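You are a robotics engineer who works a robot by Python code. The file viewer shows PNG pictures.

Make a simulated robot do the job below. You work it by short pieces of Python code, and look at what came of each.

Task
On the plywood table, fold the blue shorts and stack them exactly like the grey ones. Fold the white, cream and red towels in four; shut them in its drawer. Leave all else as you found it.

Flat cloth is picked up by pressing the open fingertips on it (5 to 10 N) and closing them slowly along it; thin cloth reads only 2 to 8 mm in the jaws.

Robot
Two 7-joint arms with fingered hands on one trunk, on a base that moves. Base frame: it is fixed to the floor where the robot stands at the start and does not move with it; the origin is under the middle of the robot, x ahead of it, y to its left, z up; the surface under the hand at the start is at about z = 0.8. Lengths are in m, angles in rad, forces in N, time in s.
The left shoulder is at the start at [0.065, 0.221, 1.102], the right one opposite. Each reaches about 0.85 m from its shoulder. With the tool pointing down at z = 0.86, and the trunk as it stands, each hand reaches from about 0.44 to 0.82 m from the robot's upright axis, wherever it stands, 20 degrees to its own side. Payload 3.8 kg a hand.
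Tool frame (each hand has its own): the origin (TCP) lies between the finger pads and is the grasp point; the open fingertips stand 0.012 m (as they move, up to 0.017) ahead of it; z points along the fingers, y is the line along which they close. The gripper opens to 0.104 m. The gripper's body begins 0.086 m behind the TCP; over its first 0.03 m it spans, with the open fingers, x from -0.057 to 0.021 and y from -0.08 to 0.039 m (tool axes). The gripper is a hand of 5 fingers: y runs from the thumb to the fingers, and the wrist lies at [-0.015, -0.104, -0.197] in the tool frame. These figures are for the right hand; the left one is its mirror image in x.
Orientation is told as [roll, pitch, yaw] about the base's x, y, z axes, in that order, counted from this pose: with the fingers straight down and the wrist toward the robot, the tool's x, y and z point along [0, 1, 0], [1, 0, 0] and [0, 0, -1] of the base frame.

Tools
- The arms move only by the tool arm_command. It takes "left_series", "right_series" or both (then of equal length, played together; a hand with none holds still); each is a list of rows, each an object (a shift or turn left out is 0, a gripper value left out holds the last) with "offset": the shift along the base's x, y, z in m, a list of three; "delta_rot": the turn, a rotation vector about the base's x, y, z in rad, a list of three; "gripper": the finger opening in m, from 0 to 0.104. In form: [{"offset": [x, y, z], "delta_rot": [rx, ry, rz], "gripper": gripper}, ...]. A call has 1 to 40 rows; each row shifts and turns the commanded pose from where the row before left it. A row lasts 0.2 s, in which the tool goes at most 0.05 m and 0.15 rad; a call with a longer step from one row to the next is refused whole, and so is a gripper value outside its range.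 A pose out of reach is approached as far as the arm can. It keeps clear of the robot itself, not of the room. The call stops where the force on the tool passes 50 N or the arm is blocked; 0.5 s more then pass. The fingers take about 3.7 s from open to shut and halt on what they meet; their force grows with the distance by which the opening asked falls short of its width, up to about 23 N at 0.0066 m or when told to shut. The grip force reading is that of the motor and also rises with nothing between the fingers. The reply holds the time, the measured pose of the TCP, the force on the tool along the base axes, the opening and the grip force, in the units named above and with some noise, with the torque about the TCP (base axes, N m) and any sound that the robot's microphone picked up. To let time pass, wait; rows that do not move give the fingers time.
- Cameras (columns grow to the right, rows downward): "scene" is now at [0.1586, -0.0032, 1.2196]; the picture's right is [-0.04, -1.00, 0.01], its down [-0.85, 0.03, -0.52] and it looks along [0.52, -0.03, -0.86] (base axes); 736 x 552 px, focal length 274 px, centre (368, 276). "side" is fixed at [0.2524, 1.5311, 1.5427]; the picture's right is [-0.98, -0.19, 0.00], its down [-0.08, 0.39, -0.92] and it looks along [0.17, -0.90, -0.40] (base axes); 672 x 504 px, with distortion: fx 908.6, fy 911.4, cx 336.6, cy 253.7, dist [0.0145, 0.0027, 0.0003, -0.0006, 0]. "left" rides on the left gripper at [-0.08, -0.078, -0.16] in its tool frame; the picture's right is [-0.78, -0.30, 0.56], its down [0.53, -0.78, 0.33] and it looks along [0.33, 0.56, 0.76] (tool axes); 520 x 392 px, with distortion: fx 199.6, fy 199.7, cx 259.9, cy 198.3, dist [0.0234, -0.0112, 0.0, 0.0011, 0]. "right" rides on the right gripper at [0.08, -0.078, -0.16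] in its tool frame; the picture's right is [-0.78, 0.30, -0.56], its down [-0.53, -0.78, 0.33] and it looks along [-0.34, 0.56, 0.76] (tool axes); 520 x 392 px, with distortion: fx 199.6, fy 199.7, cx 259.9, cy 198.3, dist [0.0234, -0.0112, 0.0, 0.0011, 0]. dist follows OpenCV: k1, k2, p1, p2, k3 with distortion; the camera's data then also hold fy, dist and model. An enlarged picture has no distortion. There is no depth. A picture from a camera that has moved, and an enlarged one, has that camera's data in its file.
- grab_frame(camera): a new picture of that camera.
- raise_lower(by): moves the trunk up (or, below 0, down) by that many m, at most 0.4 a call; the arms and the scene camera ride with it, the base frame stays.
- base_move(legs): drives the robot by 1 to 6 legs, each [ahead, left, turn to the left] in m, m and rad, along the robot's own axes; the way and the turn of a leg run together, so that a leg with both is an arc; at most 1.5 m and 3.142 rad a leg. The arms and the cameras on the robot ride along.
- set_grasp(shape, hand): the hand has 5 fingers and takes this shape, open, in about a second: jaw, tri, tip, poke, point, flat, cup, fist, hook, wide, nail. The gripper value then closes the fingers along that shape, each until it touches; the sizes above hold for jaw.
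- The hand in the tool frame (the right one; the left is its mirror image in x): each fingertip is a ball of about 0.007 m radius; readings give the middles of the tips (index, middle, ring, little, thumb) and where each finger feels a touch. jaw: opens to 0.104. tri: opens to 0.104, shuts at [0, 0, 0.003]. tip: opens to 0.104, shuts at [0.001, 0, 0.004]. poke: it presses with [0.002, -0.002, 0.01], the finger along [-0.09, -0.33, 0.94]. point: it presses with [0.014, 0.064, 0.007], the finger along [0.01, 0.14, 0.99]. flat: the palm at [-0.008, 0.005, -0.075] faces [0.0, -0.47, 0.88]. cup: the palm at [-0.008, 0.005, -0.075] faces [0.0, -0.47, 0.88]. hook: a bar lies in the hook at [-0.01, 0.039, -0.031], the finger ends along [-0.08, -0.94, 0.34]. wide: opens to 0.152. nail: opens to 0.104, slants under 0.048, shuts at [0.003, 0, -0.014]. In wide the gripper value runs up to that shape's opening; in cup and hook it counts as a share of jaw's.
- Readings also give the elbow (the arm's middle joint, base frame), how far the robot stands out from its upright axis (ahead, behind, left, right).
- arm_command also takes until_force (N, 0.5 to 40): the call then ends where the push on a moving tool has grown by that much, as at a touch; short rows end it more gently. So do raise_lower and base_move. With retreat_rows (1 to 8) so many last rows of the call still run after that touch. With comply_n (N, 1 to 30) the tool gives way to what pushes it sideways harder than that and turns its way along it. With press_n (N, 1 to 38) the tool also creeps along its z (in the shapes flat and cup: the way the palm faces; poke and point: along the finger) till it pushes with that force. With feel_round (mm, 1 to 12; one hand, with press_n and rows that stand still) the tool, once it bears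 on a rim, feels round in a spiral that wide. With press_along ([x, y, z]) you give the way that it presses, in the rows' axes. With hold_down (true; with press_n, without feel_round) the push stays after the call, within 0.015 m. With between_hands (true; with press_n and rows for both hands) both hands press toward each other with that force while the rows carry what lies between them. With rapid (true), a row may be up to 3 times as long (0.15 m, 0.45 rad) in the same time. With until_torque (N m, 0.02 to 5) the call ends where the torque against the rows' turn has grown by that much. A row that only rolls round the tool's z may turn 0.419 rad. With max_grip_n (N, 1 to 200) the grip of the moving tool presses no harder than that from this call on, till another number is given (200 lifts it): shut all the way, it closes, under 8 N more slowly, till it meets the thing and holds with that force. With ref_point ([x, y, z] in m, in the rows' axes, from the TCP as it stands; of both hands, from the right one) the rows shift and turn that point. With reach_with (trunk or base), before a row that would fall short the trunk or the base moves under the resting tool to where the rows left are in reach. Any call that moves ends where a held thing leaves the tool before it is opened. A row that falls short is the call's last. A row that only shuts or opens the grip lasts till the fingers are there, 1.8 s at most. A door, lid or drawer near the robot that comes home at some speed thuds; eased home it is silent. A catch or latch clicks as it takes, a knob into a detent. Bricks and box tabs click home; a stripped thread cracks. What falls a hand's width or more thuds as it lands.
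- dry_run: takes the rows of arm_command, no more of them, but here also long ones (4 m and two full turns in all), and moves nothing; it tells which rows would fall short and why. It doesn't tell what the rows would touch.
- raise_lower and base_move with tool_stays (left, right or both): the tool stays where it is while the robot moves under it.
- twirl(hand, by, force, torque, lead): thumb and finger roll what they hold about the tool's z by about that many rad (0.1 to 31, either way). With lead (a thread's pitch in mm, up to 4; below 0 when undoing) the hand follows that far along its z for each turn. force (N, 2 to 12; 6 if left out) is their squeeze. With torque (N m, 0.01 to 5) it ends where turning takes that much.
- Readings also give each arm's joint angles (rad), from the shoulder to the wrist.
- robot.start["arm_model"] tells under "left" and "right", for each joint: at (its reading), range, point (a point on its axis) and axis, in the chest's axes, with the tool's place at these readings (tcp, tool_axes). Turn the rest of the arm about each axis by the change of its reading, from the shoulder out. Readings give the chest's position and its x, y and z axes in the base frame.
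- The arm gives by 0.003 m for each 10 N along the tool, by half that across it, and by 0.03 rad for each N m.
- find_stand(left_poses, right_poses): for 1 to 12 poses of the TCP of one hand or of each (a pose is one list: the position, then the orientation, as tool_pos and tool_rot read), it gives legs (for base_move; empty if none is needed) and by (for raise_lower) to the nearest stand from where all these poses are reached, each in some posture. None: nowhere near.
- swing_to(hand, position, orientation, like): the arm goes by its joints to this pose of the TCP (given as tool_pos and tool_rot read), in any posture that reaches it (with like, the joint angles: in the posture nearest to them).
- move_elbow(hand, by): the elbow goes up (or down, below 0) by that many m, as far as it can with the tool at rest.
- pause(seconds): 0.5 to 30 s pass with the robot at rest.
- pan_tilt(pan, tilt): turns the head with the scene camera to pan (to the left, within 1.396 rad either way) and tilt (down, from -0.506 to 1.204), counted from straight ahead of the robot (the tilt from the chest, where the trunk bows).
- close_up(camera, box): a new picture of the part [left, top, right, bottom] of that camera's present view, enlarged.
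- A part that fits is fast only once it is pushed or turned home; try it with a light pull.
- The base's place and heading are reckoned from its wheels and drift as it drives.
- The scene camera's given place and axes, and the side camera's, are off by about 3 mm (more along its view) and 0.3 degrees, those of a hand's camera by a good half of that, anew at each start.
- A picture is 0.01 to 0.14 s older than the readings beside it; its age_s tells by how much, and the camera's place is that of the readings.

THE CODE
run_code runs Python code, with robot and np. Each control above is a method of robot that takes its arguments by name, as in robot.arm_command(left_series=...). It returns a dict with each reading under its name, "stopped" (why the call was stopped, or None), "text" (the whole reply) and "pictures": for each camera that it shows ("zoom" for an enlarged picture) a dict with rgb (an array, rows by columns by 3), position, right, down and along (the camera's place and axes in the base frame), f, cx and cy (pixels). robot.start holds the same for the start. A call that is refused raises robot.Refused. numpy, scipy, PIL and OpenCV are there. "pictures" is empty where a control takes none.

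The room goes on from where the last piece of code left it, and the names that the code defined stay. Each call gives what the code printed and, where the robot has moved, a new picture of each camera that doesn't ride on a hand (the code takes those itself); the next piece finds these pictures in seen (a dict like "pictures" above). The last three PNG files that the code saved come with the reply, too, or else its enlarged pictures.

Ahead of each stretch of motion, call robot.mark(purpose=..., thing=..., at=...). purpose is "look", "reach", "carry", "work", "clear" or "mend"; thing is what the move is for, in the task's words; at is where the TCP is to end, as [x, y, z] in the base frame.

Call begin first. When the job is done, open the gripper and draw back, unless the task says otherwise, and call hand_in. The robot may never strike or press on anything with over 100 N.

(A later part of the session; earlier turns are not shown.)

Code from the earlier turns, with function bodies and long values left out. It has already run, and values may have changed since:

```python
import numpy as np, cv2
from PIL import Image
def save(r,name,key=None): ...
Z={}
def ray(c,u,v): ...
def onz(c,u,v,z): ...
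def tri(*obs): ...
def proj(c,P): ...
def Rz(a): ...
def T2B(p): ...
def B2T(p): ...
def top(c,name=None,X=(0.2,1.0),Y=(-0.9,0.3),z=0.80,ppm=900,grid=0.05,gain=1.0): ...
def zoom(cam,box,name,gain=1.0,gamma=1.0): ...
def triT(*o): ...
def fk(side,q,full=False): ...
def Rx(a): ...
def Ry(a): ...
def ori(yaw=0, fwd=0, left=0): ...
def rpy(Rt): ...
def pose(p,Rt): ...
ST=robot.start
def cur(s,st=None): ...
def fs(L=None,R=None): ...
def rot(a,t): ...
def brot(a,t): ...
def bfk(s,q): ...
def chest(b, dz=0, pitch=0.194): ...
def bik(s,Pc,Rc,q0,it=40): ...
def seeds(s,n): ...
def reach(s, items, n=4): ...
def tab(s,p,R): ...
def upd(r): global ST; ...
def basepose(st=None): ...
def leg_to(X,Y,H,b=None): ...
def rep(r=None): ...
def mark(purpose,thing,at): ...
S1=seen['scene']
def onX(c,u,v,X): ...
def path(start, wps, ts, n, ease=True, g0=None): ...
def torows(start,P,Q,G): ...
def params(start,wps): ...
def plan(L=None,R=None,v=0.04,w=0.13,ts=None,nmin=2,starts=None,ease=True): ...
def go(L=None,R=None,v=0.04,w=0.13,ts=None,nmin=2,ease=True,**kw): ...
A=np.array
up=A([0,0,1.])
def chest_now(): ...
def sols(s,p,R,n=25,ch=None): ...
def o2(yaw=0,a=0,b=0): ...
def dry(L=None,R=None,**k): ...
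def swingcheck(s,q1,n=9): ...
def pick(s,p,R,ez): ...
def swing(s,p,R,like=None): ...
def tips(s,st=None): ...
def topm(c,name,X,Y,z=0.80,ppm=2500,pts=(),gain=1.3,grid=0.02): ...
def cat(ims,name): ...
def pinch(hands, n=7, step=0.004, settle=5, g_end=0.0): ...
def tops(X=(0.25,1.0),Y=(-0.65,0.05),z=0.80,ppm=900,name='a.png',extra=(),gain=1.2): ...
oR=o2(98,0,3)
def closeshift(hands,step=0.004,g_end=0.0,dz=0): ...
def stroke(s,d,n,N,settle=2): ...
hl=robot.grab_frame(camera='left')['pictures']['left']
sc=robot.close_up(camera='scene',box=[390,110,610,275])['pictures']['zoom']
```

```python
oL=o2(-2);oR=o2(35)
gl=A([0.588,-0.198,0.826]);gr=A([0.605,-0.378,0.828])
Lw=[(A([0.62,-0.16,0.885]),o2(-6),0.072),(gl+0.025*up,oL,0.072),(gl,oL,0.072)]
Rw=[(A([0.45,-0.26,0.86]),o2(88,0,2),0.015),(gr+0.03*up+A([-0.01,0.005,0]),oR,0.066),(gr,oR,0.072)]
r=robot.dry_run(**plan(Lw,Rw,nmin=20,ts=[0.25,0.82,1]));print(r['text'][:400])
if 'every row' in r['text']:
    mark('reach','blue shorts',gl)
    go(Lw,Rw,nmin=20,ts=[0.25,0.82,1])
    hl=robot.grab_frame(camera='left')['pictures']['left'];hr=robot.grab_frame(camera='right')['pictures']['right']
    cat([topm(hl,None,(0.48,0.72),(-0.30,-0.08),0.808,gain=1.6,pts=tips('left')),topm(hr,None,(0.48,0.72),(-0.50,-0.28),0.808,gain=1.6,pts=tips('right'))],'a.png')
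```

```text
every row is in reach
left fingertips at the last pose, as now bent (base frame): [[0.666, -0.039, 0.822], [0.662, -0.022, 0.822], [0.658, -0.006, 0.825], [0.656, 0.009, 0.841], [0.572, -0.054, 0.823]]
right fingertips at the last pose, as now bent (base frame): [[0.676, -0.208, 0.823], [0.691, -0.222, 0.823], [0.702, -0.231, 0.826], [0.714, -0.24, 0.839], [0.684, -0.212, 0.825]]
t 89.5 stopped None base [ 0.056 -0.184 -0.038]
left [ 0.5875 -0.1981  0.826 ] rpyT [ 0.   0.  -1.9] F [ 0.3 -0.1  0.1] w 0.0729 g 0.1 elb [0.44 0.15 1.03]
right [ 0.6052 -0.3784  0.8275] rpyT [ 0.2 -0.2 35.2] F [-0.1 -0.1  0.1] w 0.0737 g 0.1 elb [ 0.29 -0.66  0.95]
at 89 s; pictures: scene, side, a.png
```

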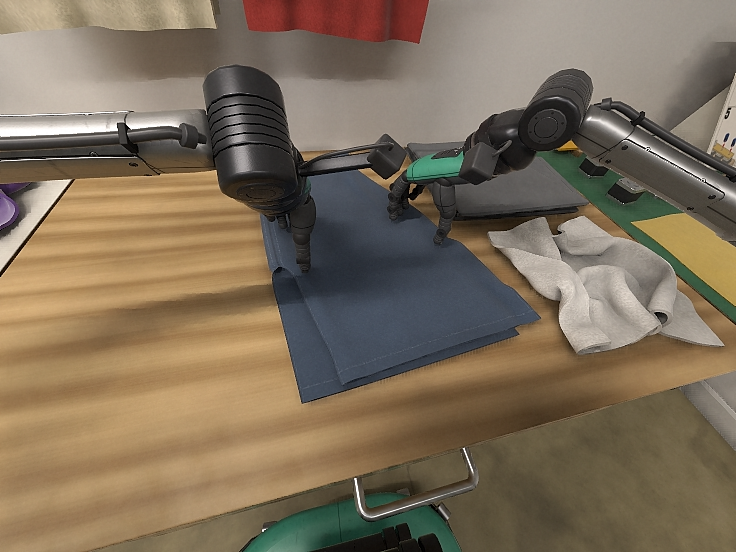

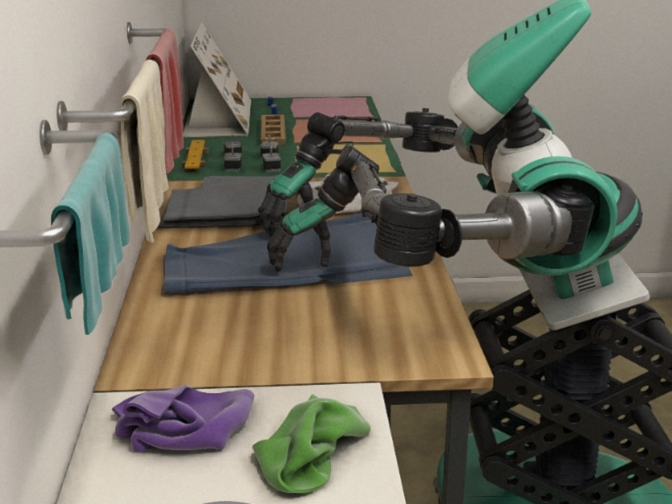

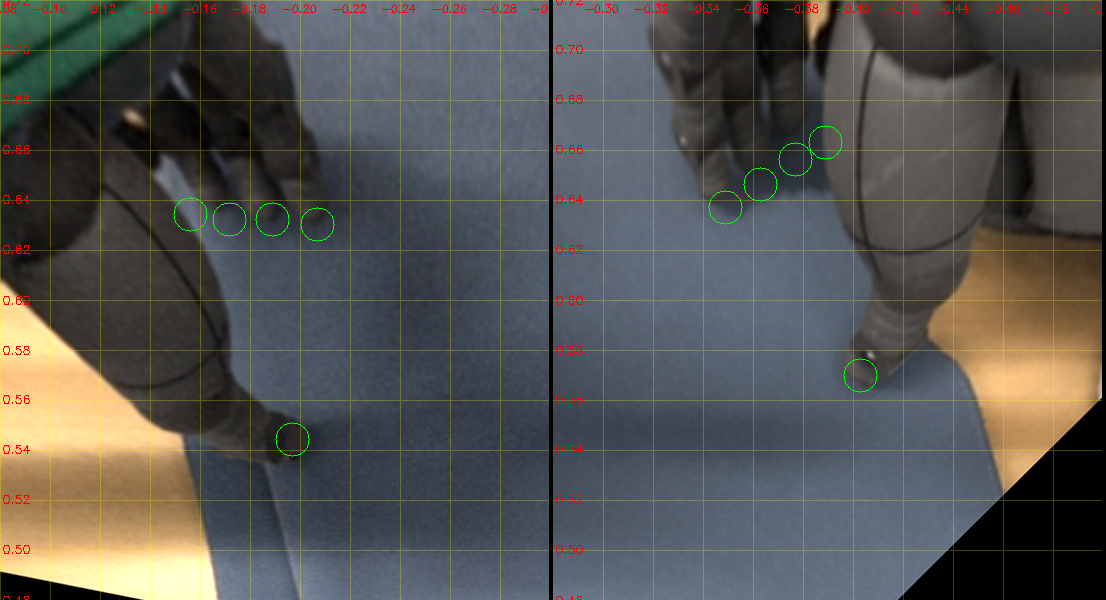

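```python
oL=o2(-2,0,1.5);oR=o2(35,0,1.5)
go([(A([0.588,-0.202,0.817]),oL)],[(A([0.605,-0.375,0.820]),oR)])
r=pinch({'left':0,'right':0},settle=4,n=8,step=0.0045)
zoom('left',[190,150,350,305],'a.png',1.6,0.7);zoom('right',[180,150,340,305],'b.png',1.6,0.7);zoom('side',[220,200,420,320],'c.png',1.3,0.8);
```

```text
t 90.3 stopped None base [ 0.056 -0.184 -0.038]
left [ 0.5886 -0.2017  0.8168] rpyT [-0.1 -1.5 -2.3] F [ 0.1 -0.   0.2] w 0.0729 g 0.1 elb [0.44 0.14 1.02]
right [ 0.6051 -0.3749  0.8194] rpyT [-0.2 -1.3 34.6] F [-0.1 -0.1 -0.1] w 0.0737 g 0.1 elb [ 0.28 -0.66  0.95]
t 99.5 stopped None base [ 0.056 -0.184 -0.038]
left [ 0.5886 -0.2027  0.8113] rpyT [-0.3 -2.1 -2.5] F [ 1.5 -4.   8.7] w 0.0113 g 22.7 elb [0.44 0.14 1.02]
right [ 0.6054 -0.3723  0.8152] rpyT [-0.2 -2.  34.9] F [0.9 4.9 8.8] w 0.0133 g 22.7 elb [ 0.28 -0.66  0.95]
at 100 s; pictures: scene, side, a.png, b.png, c.png
```

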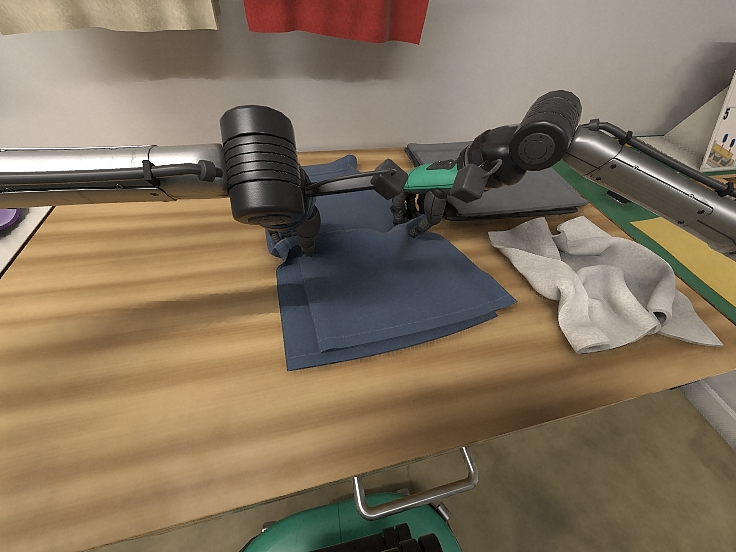

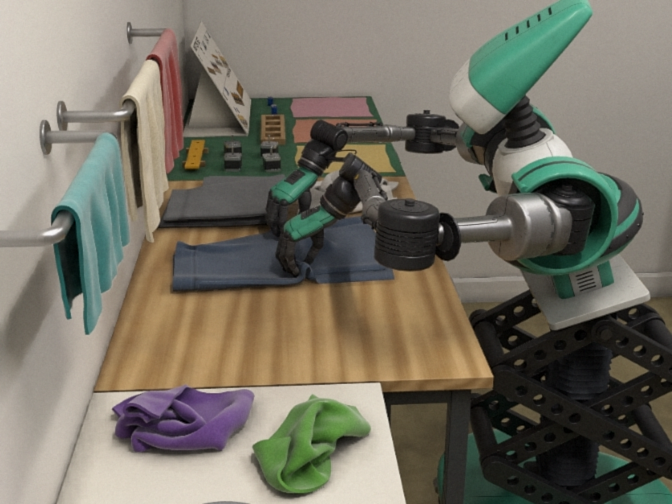

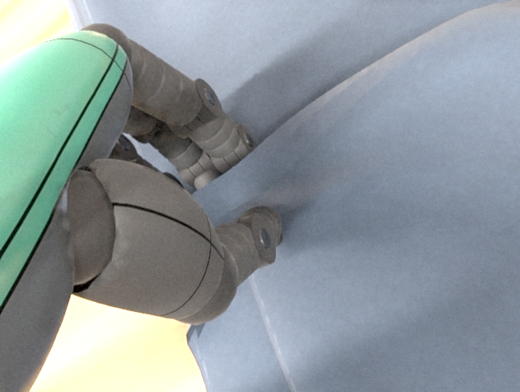

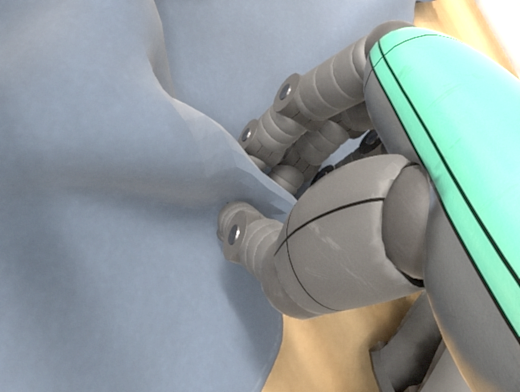

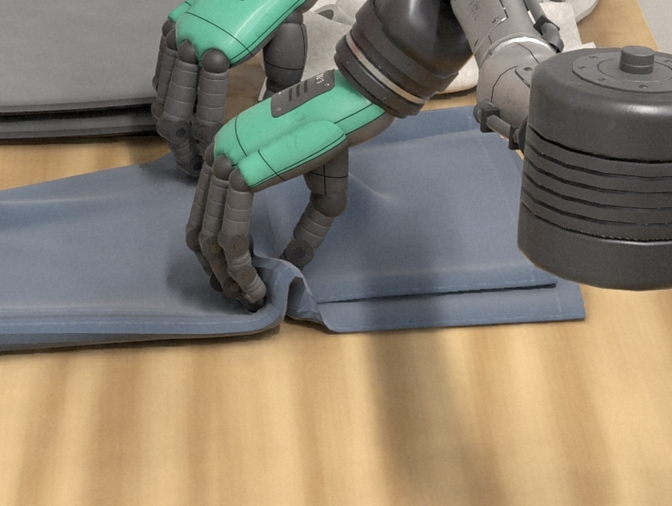

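```python
mark('carry','blue shorts',[0.68,-0.21,1.10])
go([(A([0.592,-0.205,0.90]),ori(-4,5))],[(A([0.603,-0.369,0.904]),ori(33,5))],v=0.025)
zoom('side',[160,170,420,320],'c.png',1.3,0.8);zoom('scene',[220,120,540,380],'b.png',1.5,0.8);
```

```text
t 101.1 stopped None base [ 0.056 -0.184 -0.038]
left [ 0.592  -0.2036  0.8955] rpyT [ 0.7 -4.3 -3.7] F [ 0.2 -0.4 -0.8] w 0.0097 g 22.5 elb [0.44 0.14 1.05]
right [ 0.6027 -0.3718  0.8989] rpyT [-2.5 -3.5 33.2] F [-0.2  0.8 -0.8] w 0.0101 g 23.1 elb [ 0.3  -0.66  0.97]
at 101 s; pictures: scene, side, c.png, b.png
```

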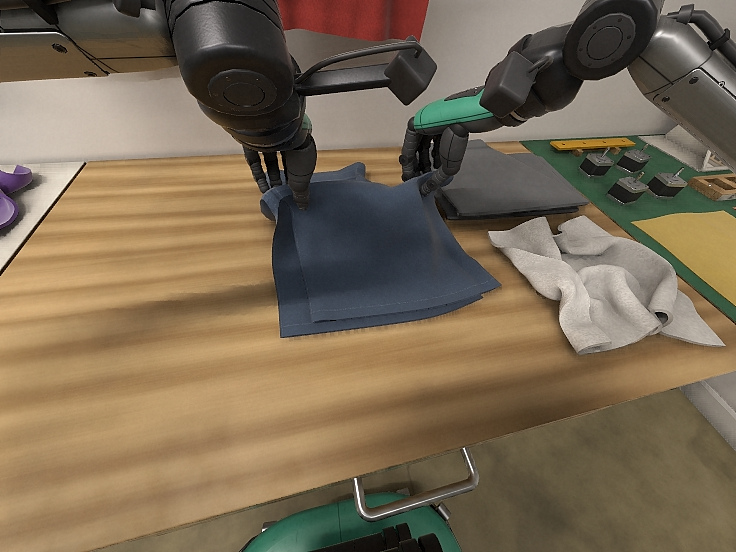

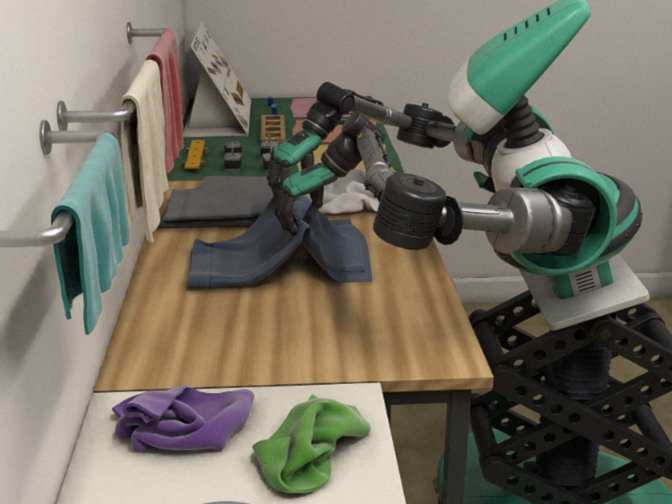

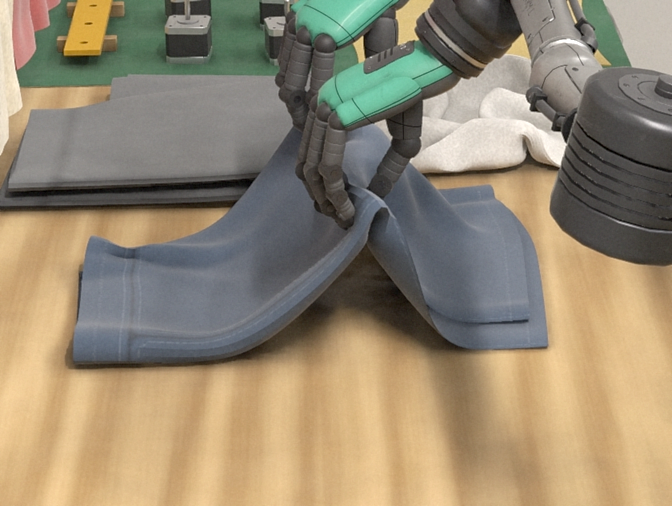

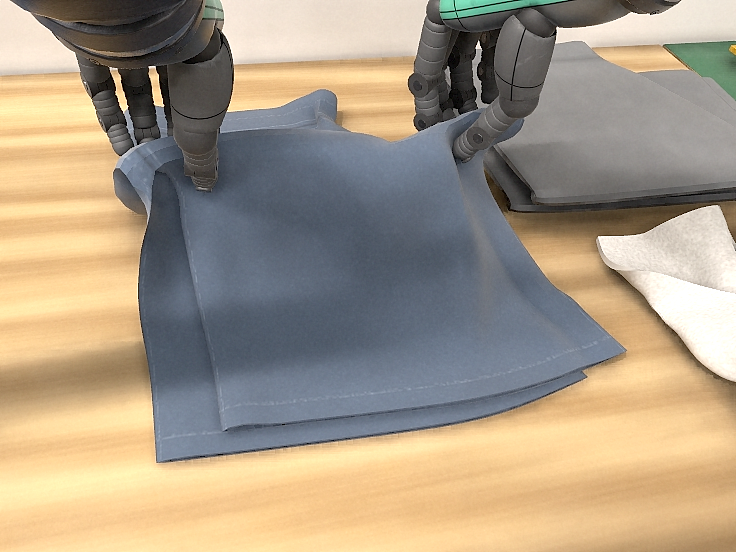

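```python
def two(X,z,lean,Yl,sp=0.168,sh=A([0,0,0.])):
    return (A([X,Yl,z])+sh,ori(-7,lean)),(A([X,Yl-sp,z+0.004])+sh,ori(29,lean))
sh=A([0.006,0.29,0])
seq=[two(0.62,1.0,20,-0.204),two(0.68,1.105,35,-0.204),two(0.865,1.10,50,-0.51,sh=sh),two(0.78,0.98,35,-0.51,sh=sh),two(0.65,0.85,20,-0.51,sh=sh)]
r=robot.dry_run(**plan([s[0] for s in seq],[s[1] for s in seq]));print(r['text'][:600])
if 'every row' in r['text']:
    go([s[0] for s in seq[:2]],[s[1] for s in seq[:2]],v=0.03)
    zoom('side',[150,100,430,320],'c.png',1.3,0.8);
```

```text
every row is in reach
left fingertips at the last pose, as now bent (base frame): [[0.705, -0.05, 0.851], [0.701, -0.035, 0.851], [0.694, -0.019, 0.854], [0.688, -0.005, 0.866], [0.686, -0.05, 0.847]]
right fingertips at the last pose, as now bent (base frame): [[0.738, -0.195, 0.853], [0.75, -0.208, 0.856], [0.758, -0.223, 0.86], [0.763, -0.236, 0.875], [0.728, -0.212, 0.851]]
t 104.6 stopped None base [ 0.056 -0.184 -0.038]
left [ 0.679  -0.2043  1.1045] rpyT [  4.7 -34.8  -8.3] F [ 0.6 -0.5 -1.6] w 0.0094 g 23.2 elb [0.42 0.13 1.12]
right [ 0.6804 -0.3723  1.1081] rpyT [-18.8 -30.2  33.7] F [ 0.1  0.5 -1.3] w 0.0097 g 23.3 elb [ 0.34 -0.63  1.01]
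at 105 s; pictures: scene, side, c.png
```

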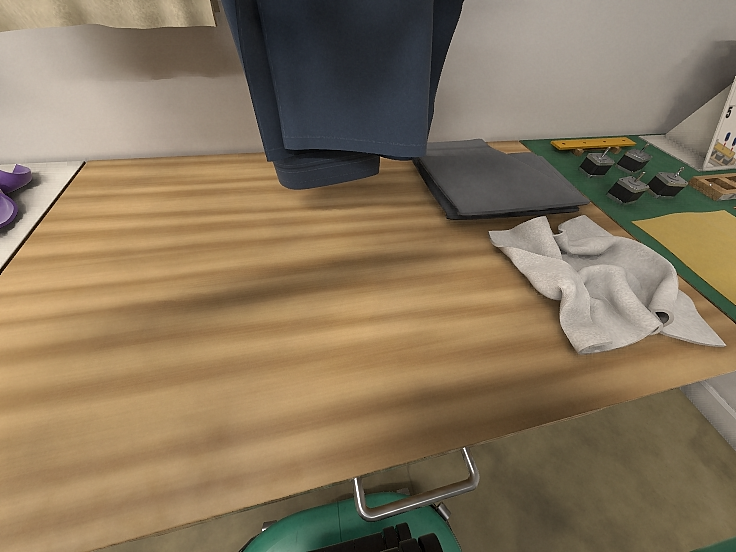

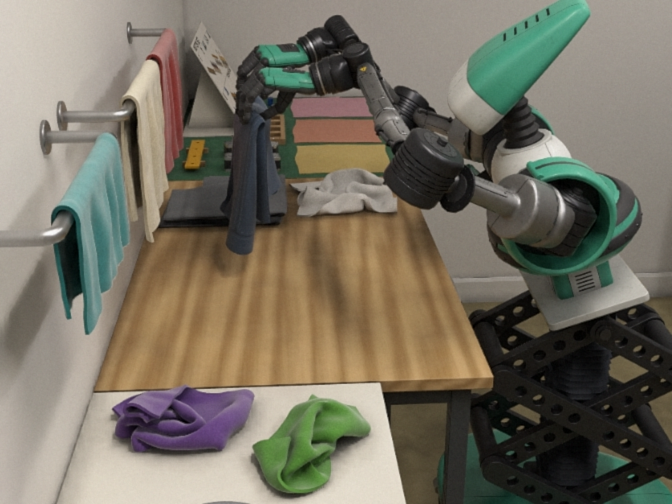

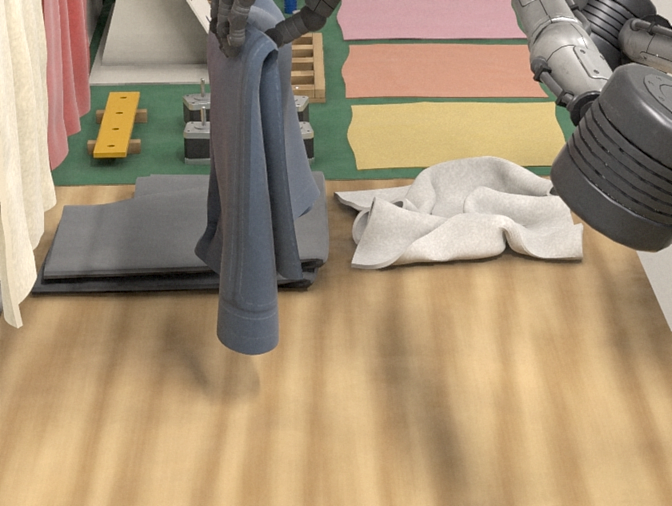

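```python
print('waist L bottom',triT((seen['scene'],280,185),(seen['side'],239,253)))
mark('carry','blue shorts',[0.68,-0.50,1.105])
b=basepose();upd(robot.base_move(legs=[leg_to(0.048,b[1]-0.29,b[2])]));rep()
sc=save(robot.grab_frame(camera='scene'),'a.png')
topm(sc,'b.png',(0.52,1.0),(-0.84,-0.40),0.822,ppm=1300,gain=1.3,grid=0.05);
```

```text
waist L bottom (array([ 0.711, -0.174,  0.855]), [0.0028, 0.0028])
t 108.7 stopped None base [ 0.048 -0.465 -0.04 ]
left [ 0.6698 -0.4908  1.1047] rpyT [  4.7 -34.8  -8.4] F [ 0.5 -0.4 -1.6] w 0.0094 g 23.0 elb [ 0.41 -0.15  1.12]
right [ 0.6704 -0.6583  1.1083] rpyT [-18.8 -30.2  33.6] F [ 0.2  0.6 -0.9] w 0.0097 g 23.6 elb [ 0.33 -0.92  1.01]
at 110 s; pictures: scene, side, a.png, b.png
```

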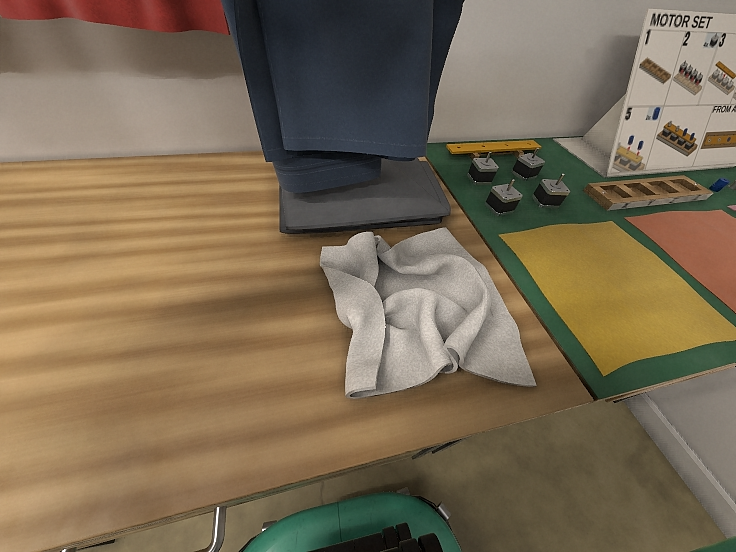

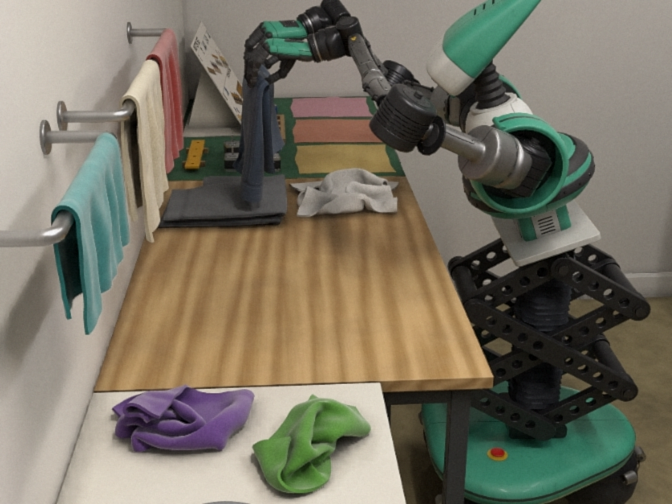

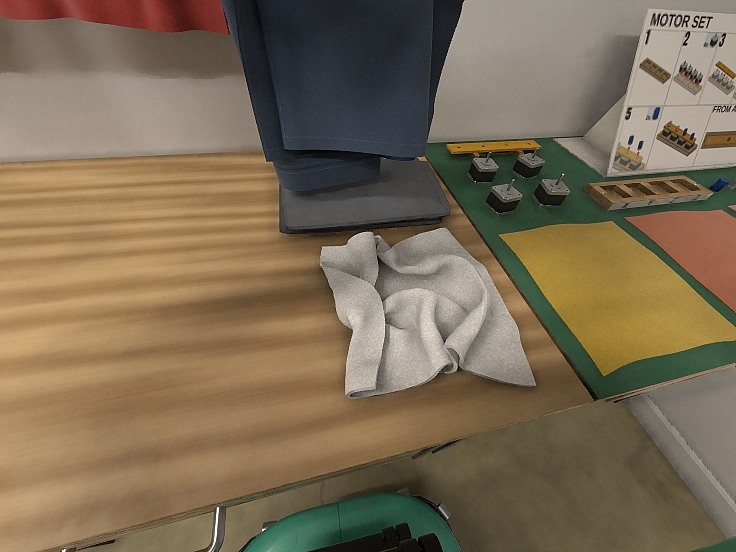

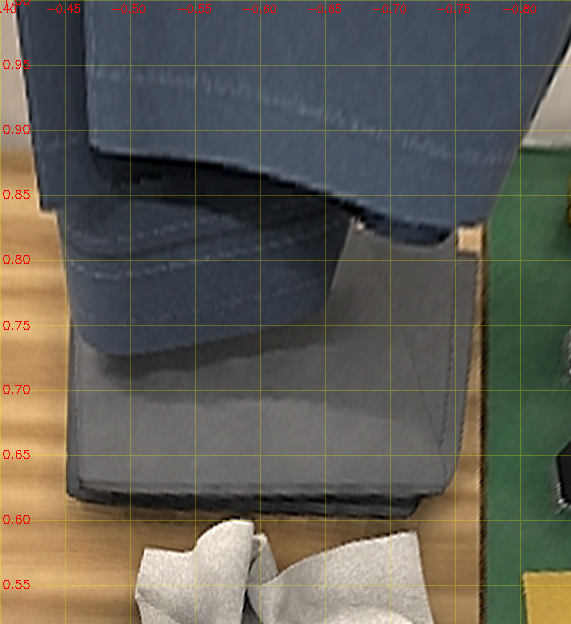

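```python
seq=[two(0.77,1.10,42,-0.505),two(0.858,1.092,48,-0.505)]
go([s[0] for s in seq],[s[1] for s in seq],v=0.022)
zoom('side',[130,60,330,250],'c.png',1.3,0.8);zoom('scene',[220,20,500,230],'b.png',1.4,0.8);
```

```text
t 113.8 stopped None base [ 0.048 -0.465 -0.04 ]
left [ 0.858  -0.5052  1.0913] rpyT [  7.9 -47.3 -10.7] F [ 0.7 -1.  -2. ] w 0.0094 g 22.7 elb [ 0.44 -0.23  1.08]
right [ 0.8581 -0.6731  1.0958] rpyT [-28.5 -40.6  39.5] F [-0.2  1.2 -0.8] w 0.0097 g 22.4 elb [ 0.39 -0.85  1.  ]
at 115 s; pictures: scene, side, c.png, b.png
```

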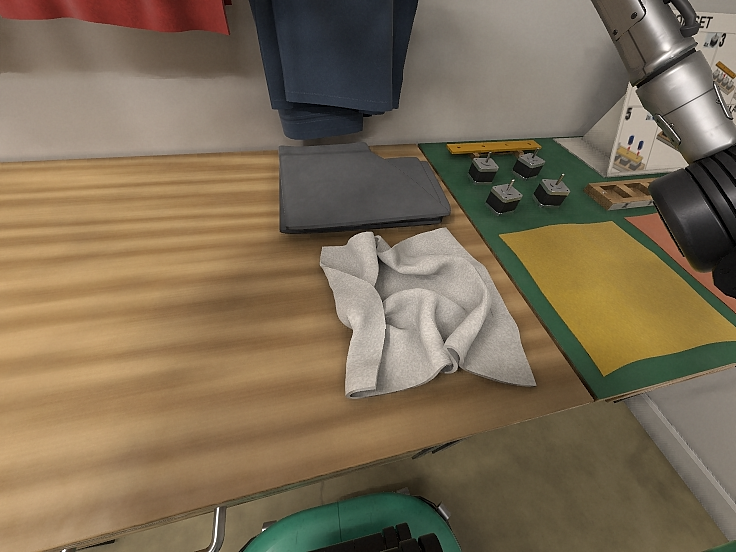

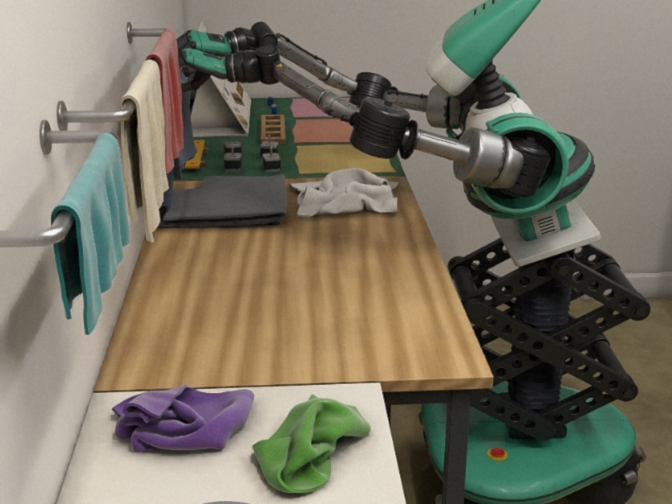

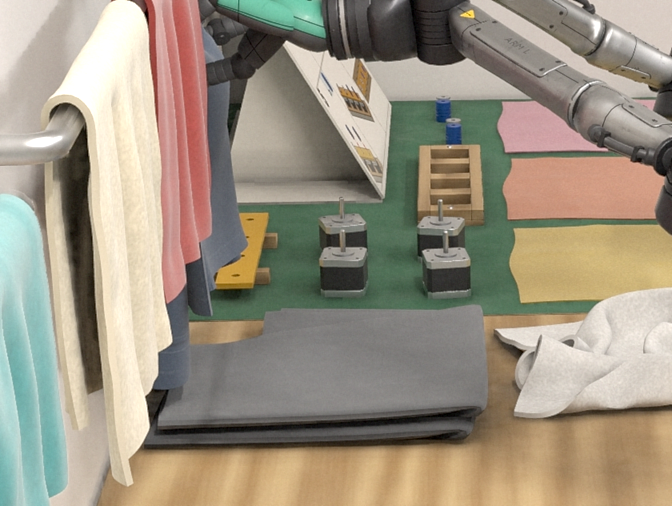

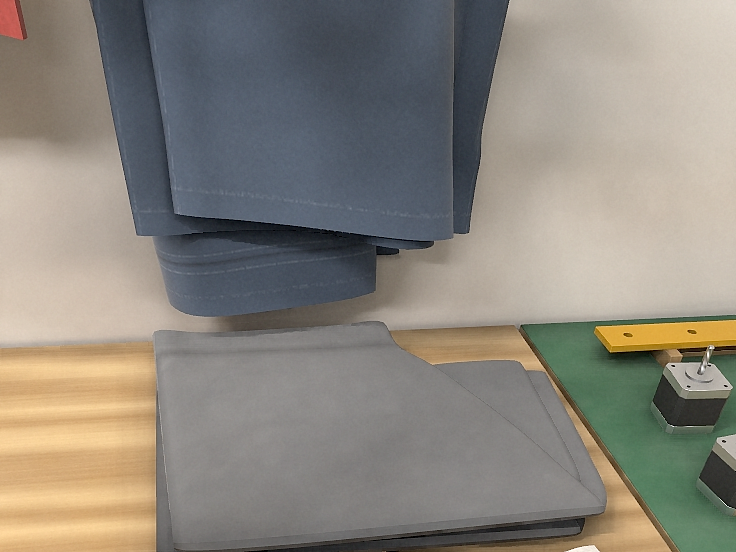

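```python
seq=[two(0.855,1.072,48,-0.503),two(0.835,1.04,46,-0.503),two(0.80,1.0,42,-0.502),two(0.755,0.955,36,-0.502)]
go([s[0] for s in seq],[s[1] for s in seq],v=0.018)
zoom('side',[130,90,330,250],'c.png',1.3,0.8);zoom('scene',[220,40,500,250],'b.png',1.4,0.8);
```

```text
t 118.0 stopped None base [ 0.048 -0.465 -0.04 ]
left [ 0.7551 -0.5015  0.955 ] rpyT [  5.  -35.7  -8.5] F [ 0.9 -0.6 -1. ] w 0.0094 g 23.1 elb [ 0.44 -0.17  1.05]
right [ 0.7544 -0.6696  0.9602] rpyT [-19.1 -30.7  34.6] F [ 0.   0.4 -0.6] w 0.0097 g 23.0 elb [ 0.33 -0.91  0.95]
at 118 s; pictures: scene, side, c.png, b.png
```

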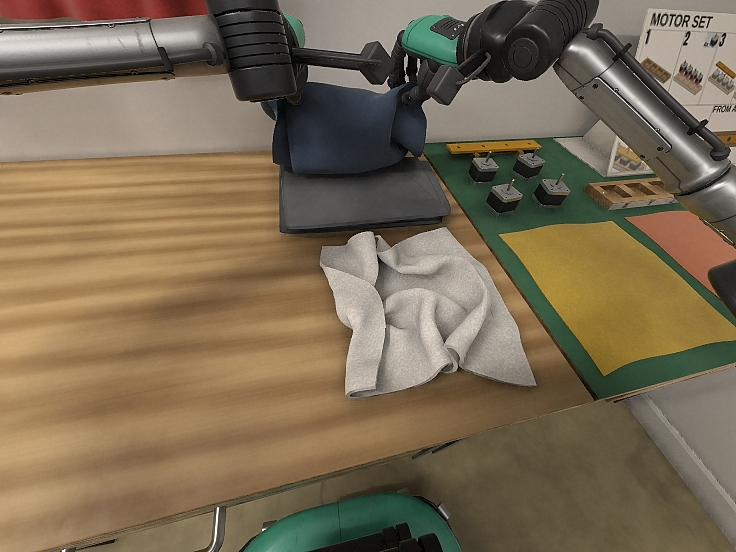

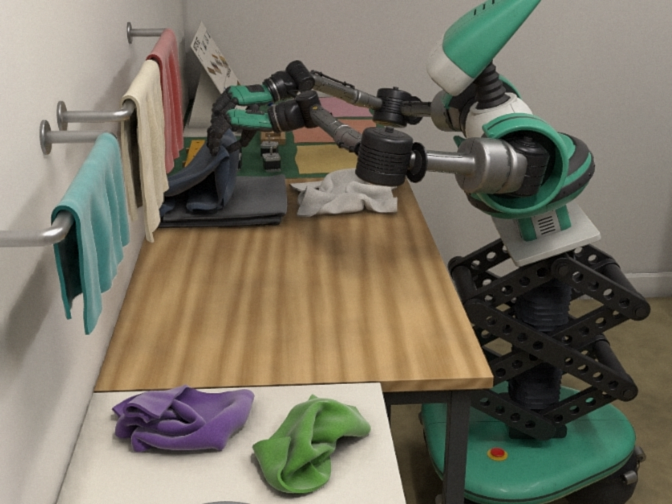

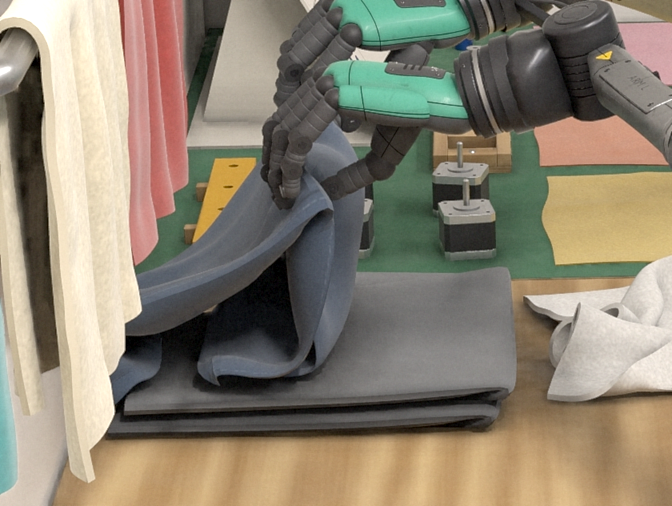

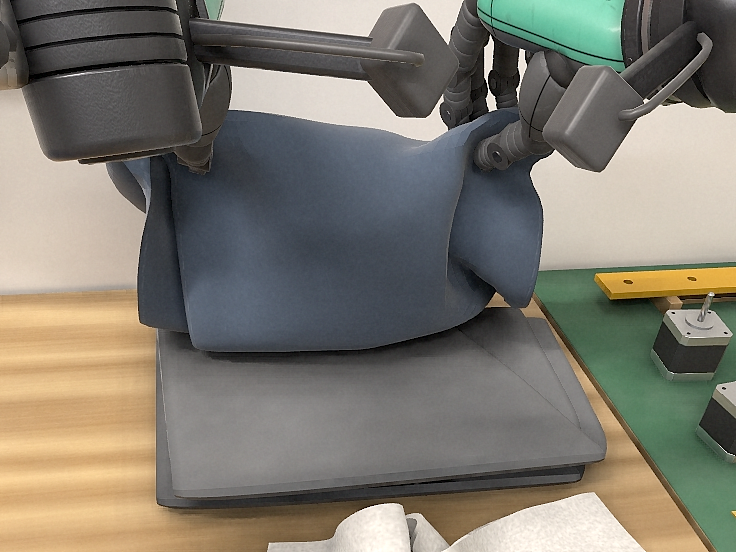

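```python
seq=[two(0.70,0.925,30,-0.502),two(0.66,0.888,24,-0.502),two(0.645,0.868,20,-0.502)]
go([s[0] for s in seq],[s[1] for s in seq],v=0.018)
zoom('side',[130,120,330,270],'c.png',1.3,0.8);zoom('scene',[220,70,500,280],'b.png',1.4,0.8);
hl=save(robot.grab_frame(camera='left'),'a.png')
```

```text
t 120.6 stopped None base [ 0.048 -0.465 -0.04 ]
left [ 0.6442 -0.5025  0.8688] rpyT [  2.4 -20.   -7.2] F [ 1.  -0.3 -0.5] w 0.0094 g 23.2 elb [ 0.43 -0.15  1.02]
right [ 0.6452 -0.6699  0.8715] rpyT [-10.  -17.6  30.3] F [0.8 0.4 0. ] w 0.0094 g 22.8 elb [ 0.27 -0.95  0.94]
at 123 s; pictures: scene, side, c.png, b.png, a.png
```

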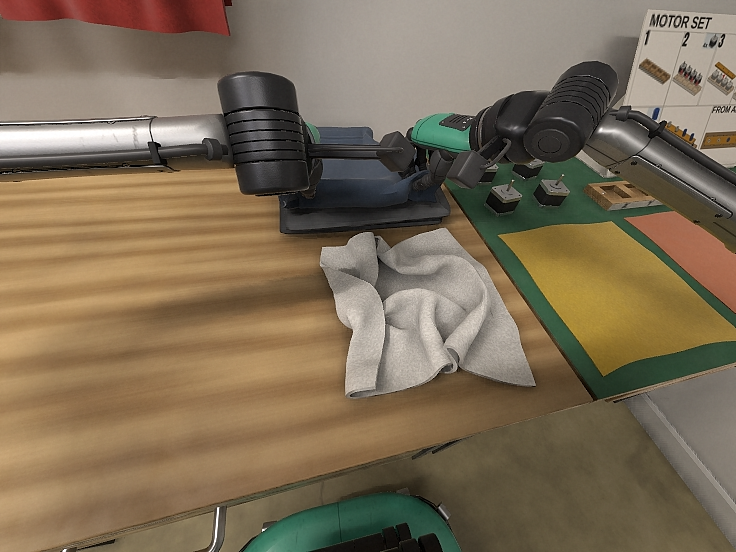

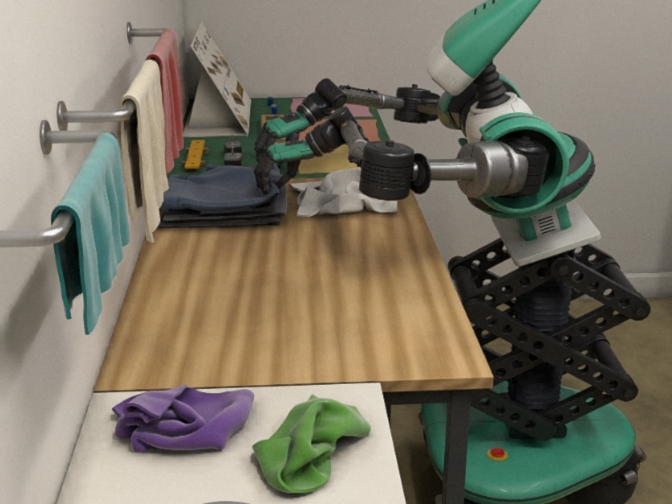

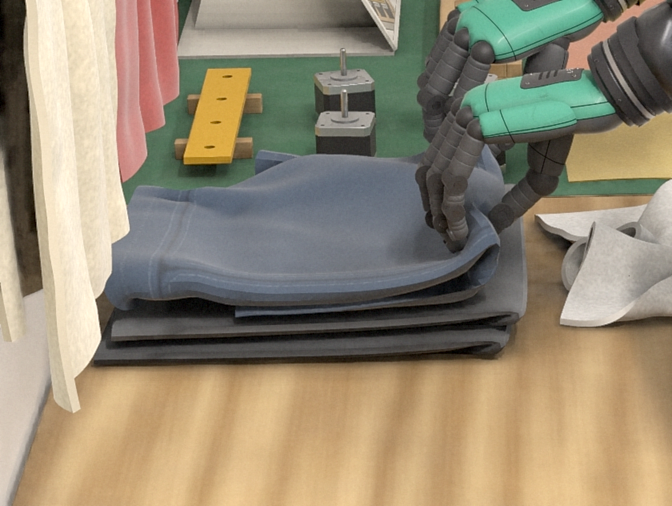

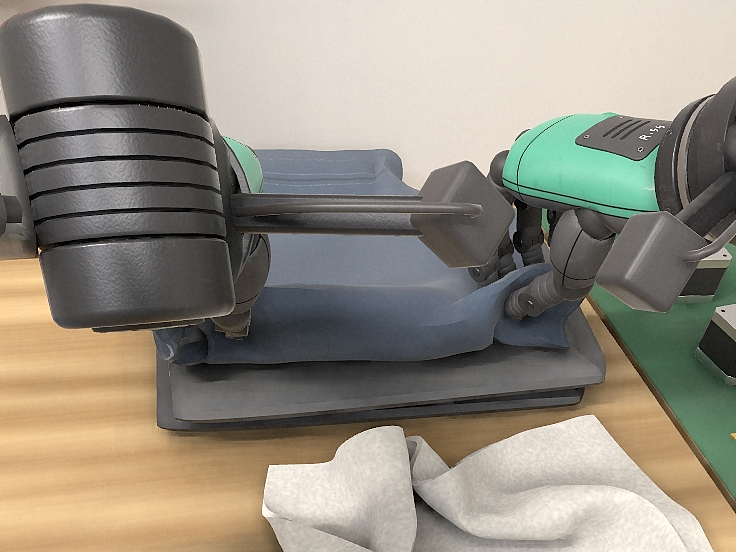

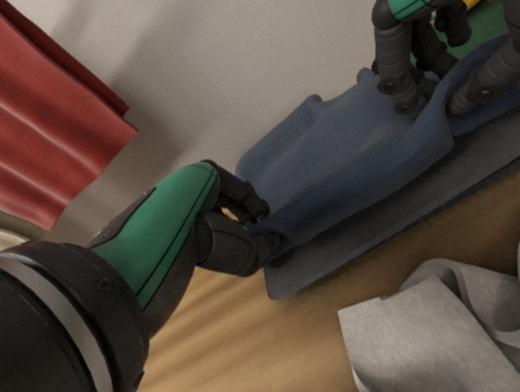

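```python
a=two(0.638,0.858,22,-0.502);go([a[0]],[a[1]],v=0.012)
mark('clear','blue shorts',[0.57,-0.49,0.93])
b1=two(0.630,0.862,22,-0.502);b2=two(0.615,0.875,20,-0.502);b3=two(0.575,0.94,12,-0.47,sp=0.23)
go([(*b1[0],0.028),(*b2[0],0.045),(*b3[0],0.06)],[(*b1[1],0.028),(*b2[1],0.045),(*b3[1],0.06)],ts=[0.33,0.58,1],nmin=13,ease=False)
zoom('side',[130,120,330,270],'c.png',1.3,0.8);zoom('scene',[220,70,500,280],'b.png',1.4,0.8);
hl=save(robot.grab_frame(camera='left'),'a.png')
```

```text
t 126.7 stopped None base [ 0.048 -0.465 -0.04 ]
left [ 0.6382 -0.502   0.8582] rpyT [  2.7 -22.   -7.4] F [ 0.7 -0.7  0.1] w 0.0094 g 22.9 elb [ 0.43 -0.15  1.02]
right [ 0.6374 -0.6701  0.8624] rpyT [-11.3 -19.1  31. ] F [1.2 0.5 0.8] w 0.009 g 23.7 elb [ 0.25 -0.96  0.95]
t 129.9 stopped None base [ 0.048 -0.465 -0.04 ]
left [ 0.5749 -0.4698  0.9398] rpyT [  1.6 -11.7  -7.3] F [ 0.4 -0.  -0.1] w 0.0608 g 0.1 elb [ 0.42 -0.12  1.06]
right [ 0.5753 -0.7001  0.9435] rpyT [ -5.7 -10.7  29.5] F [0.1 0.4 0.2] w 0.0593 g 0.0 elb [ 0.23 -0.97  0.98]
at 130 s; pictures: scene, side, c.png, b.png, a.png
```

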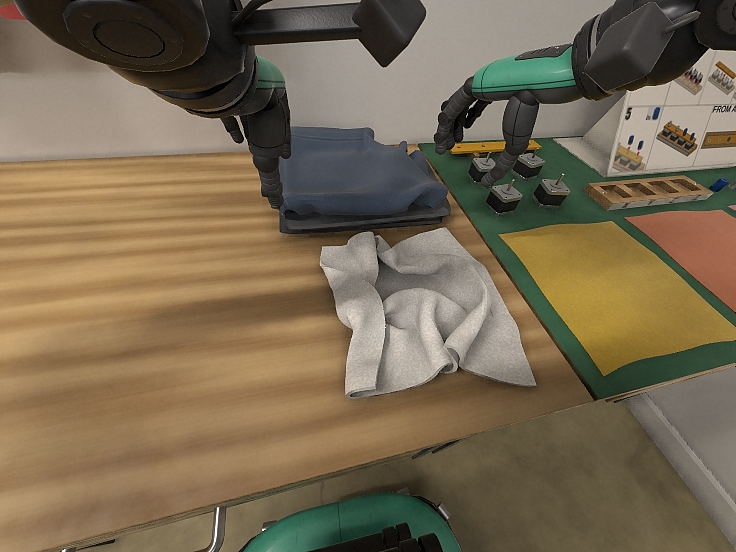

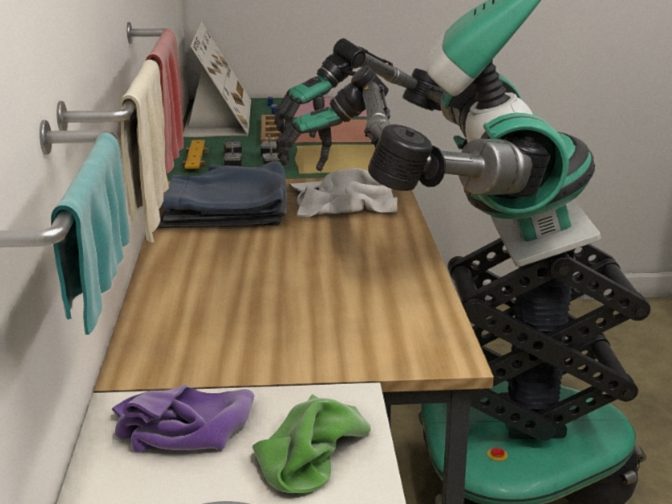

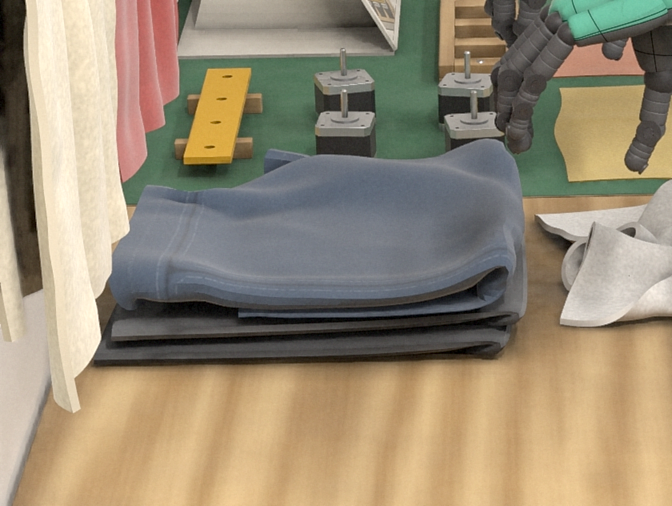

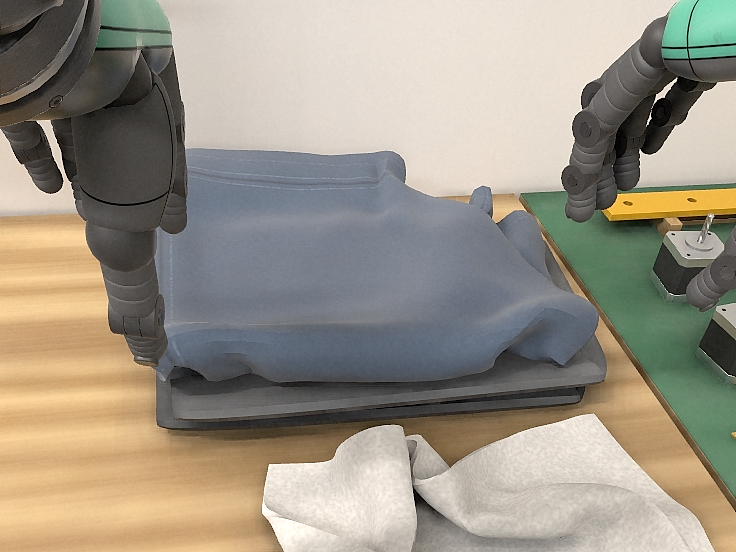

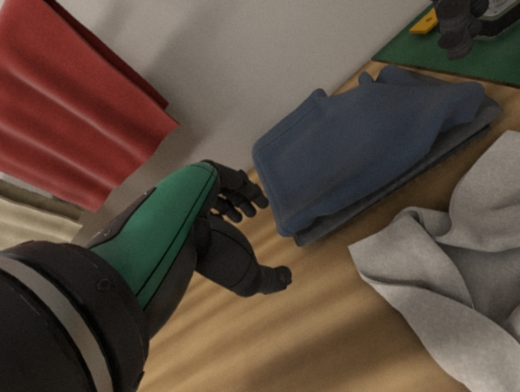

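```python
zoom('scene',[350,110,470,230],'a.png',1.5,0.75);
hr=zoom('right',[130,20,390,216],'b.png',1.5,0.75)
Z['w2']=zoom('scene',[300,215,560,410],'c.png',1.0,1.0)
```

```text
at 130 s; pictures: a.png, b.png, c.png
```

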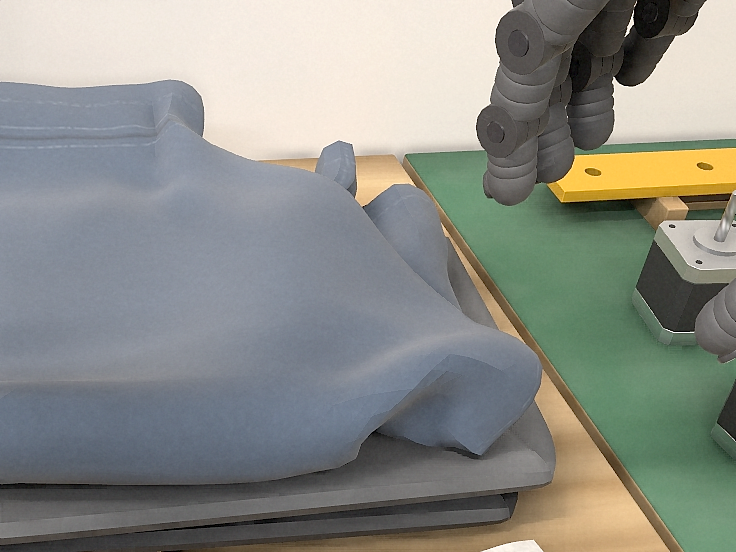

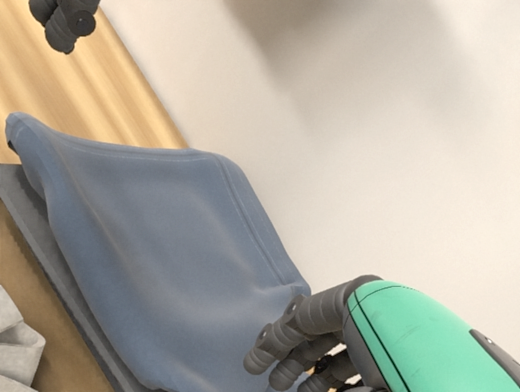

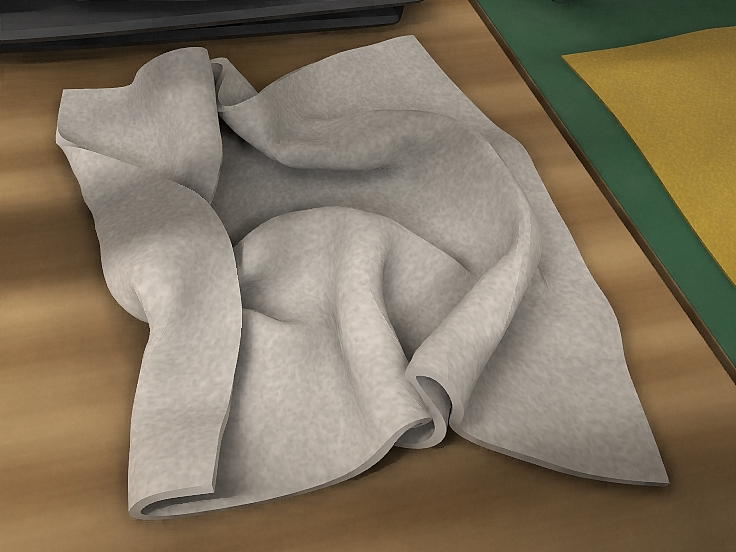

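```python
za=robot.close_up(camera='scene',box=[350,110,470,230])['pictures']['zoom']
zs=zoom('side',[165,140,300,240],'a.png',1.4,0.8)
zl=zoom('left',[240,40,510,245],'b.png',1.6,0.75)
topm(Z['w2'],'c.png',(0.30,0.64),(-0.82,-0.44),0.805,ppm=2000,gain=1.1,grid=0.05);
```

```text
at 130 s; pictures: a.png, b.png, c.png
```

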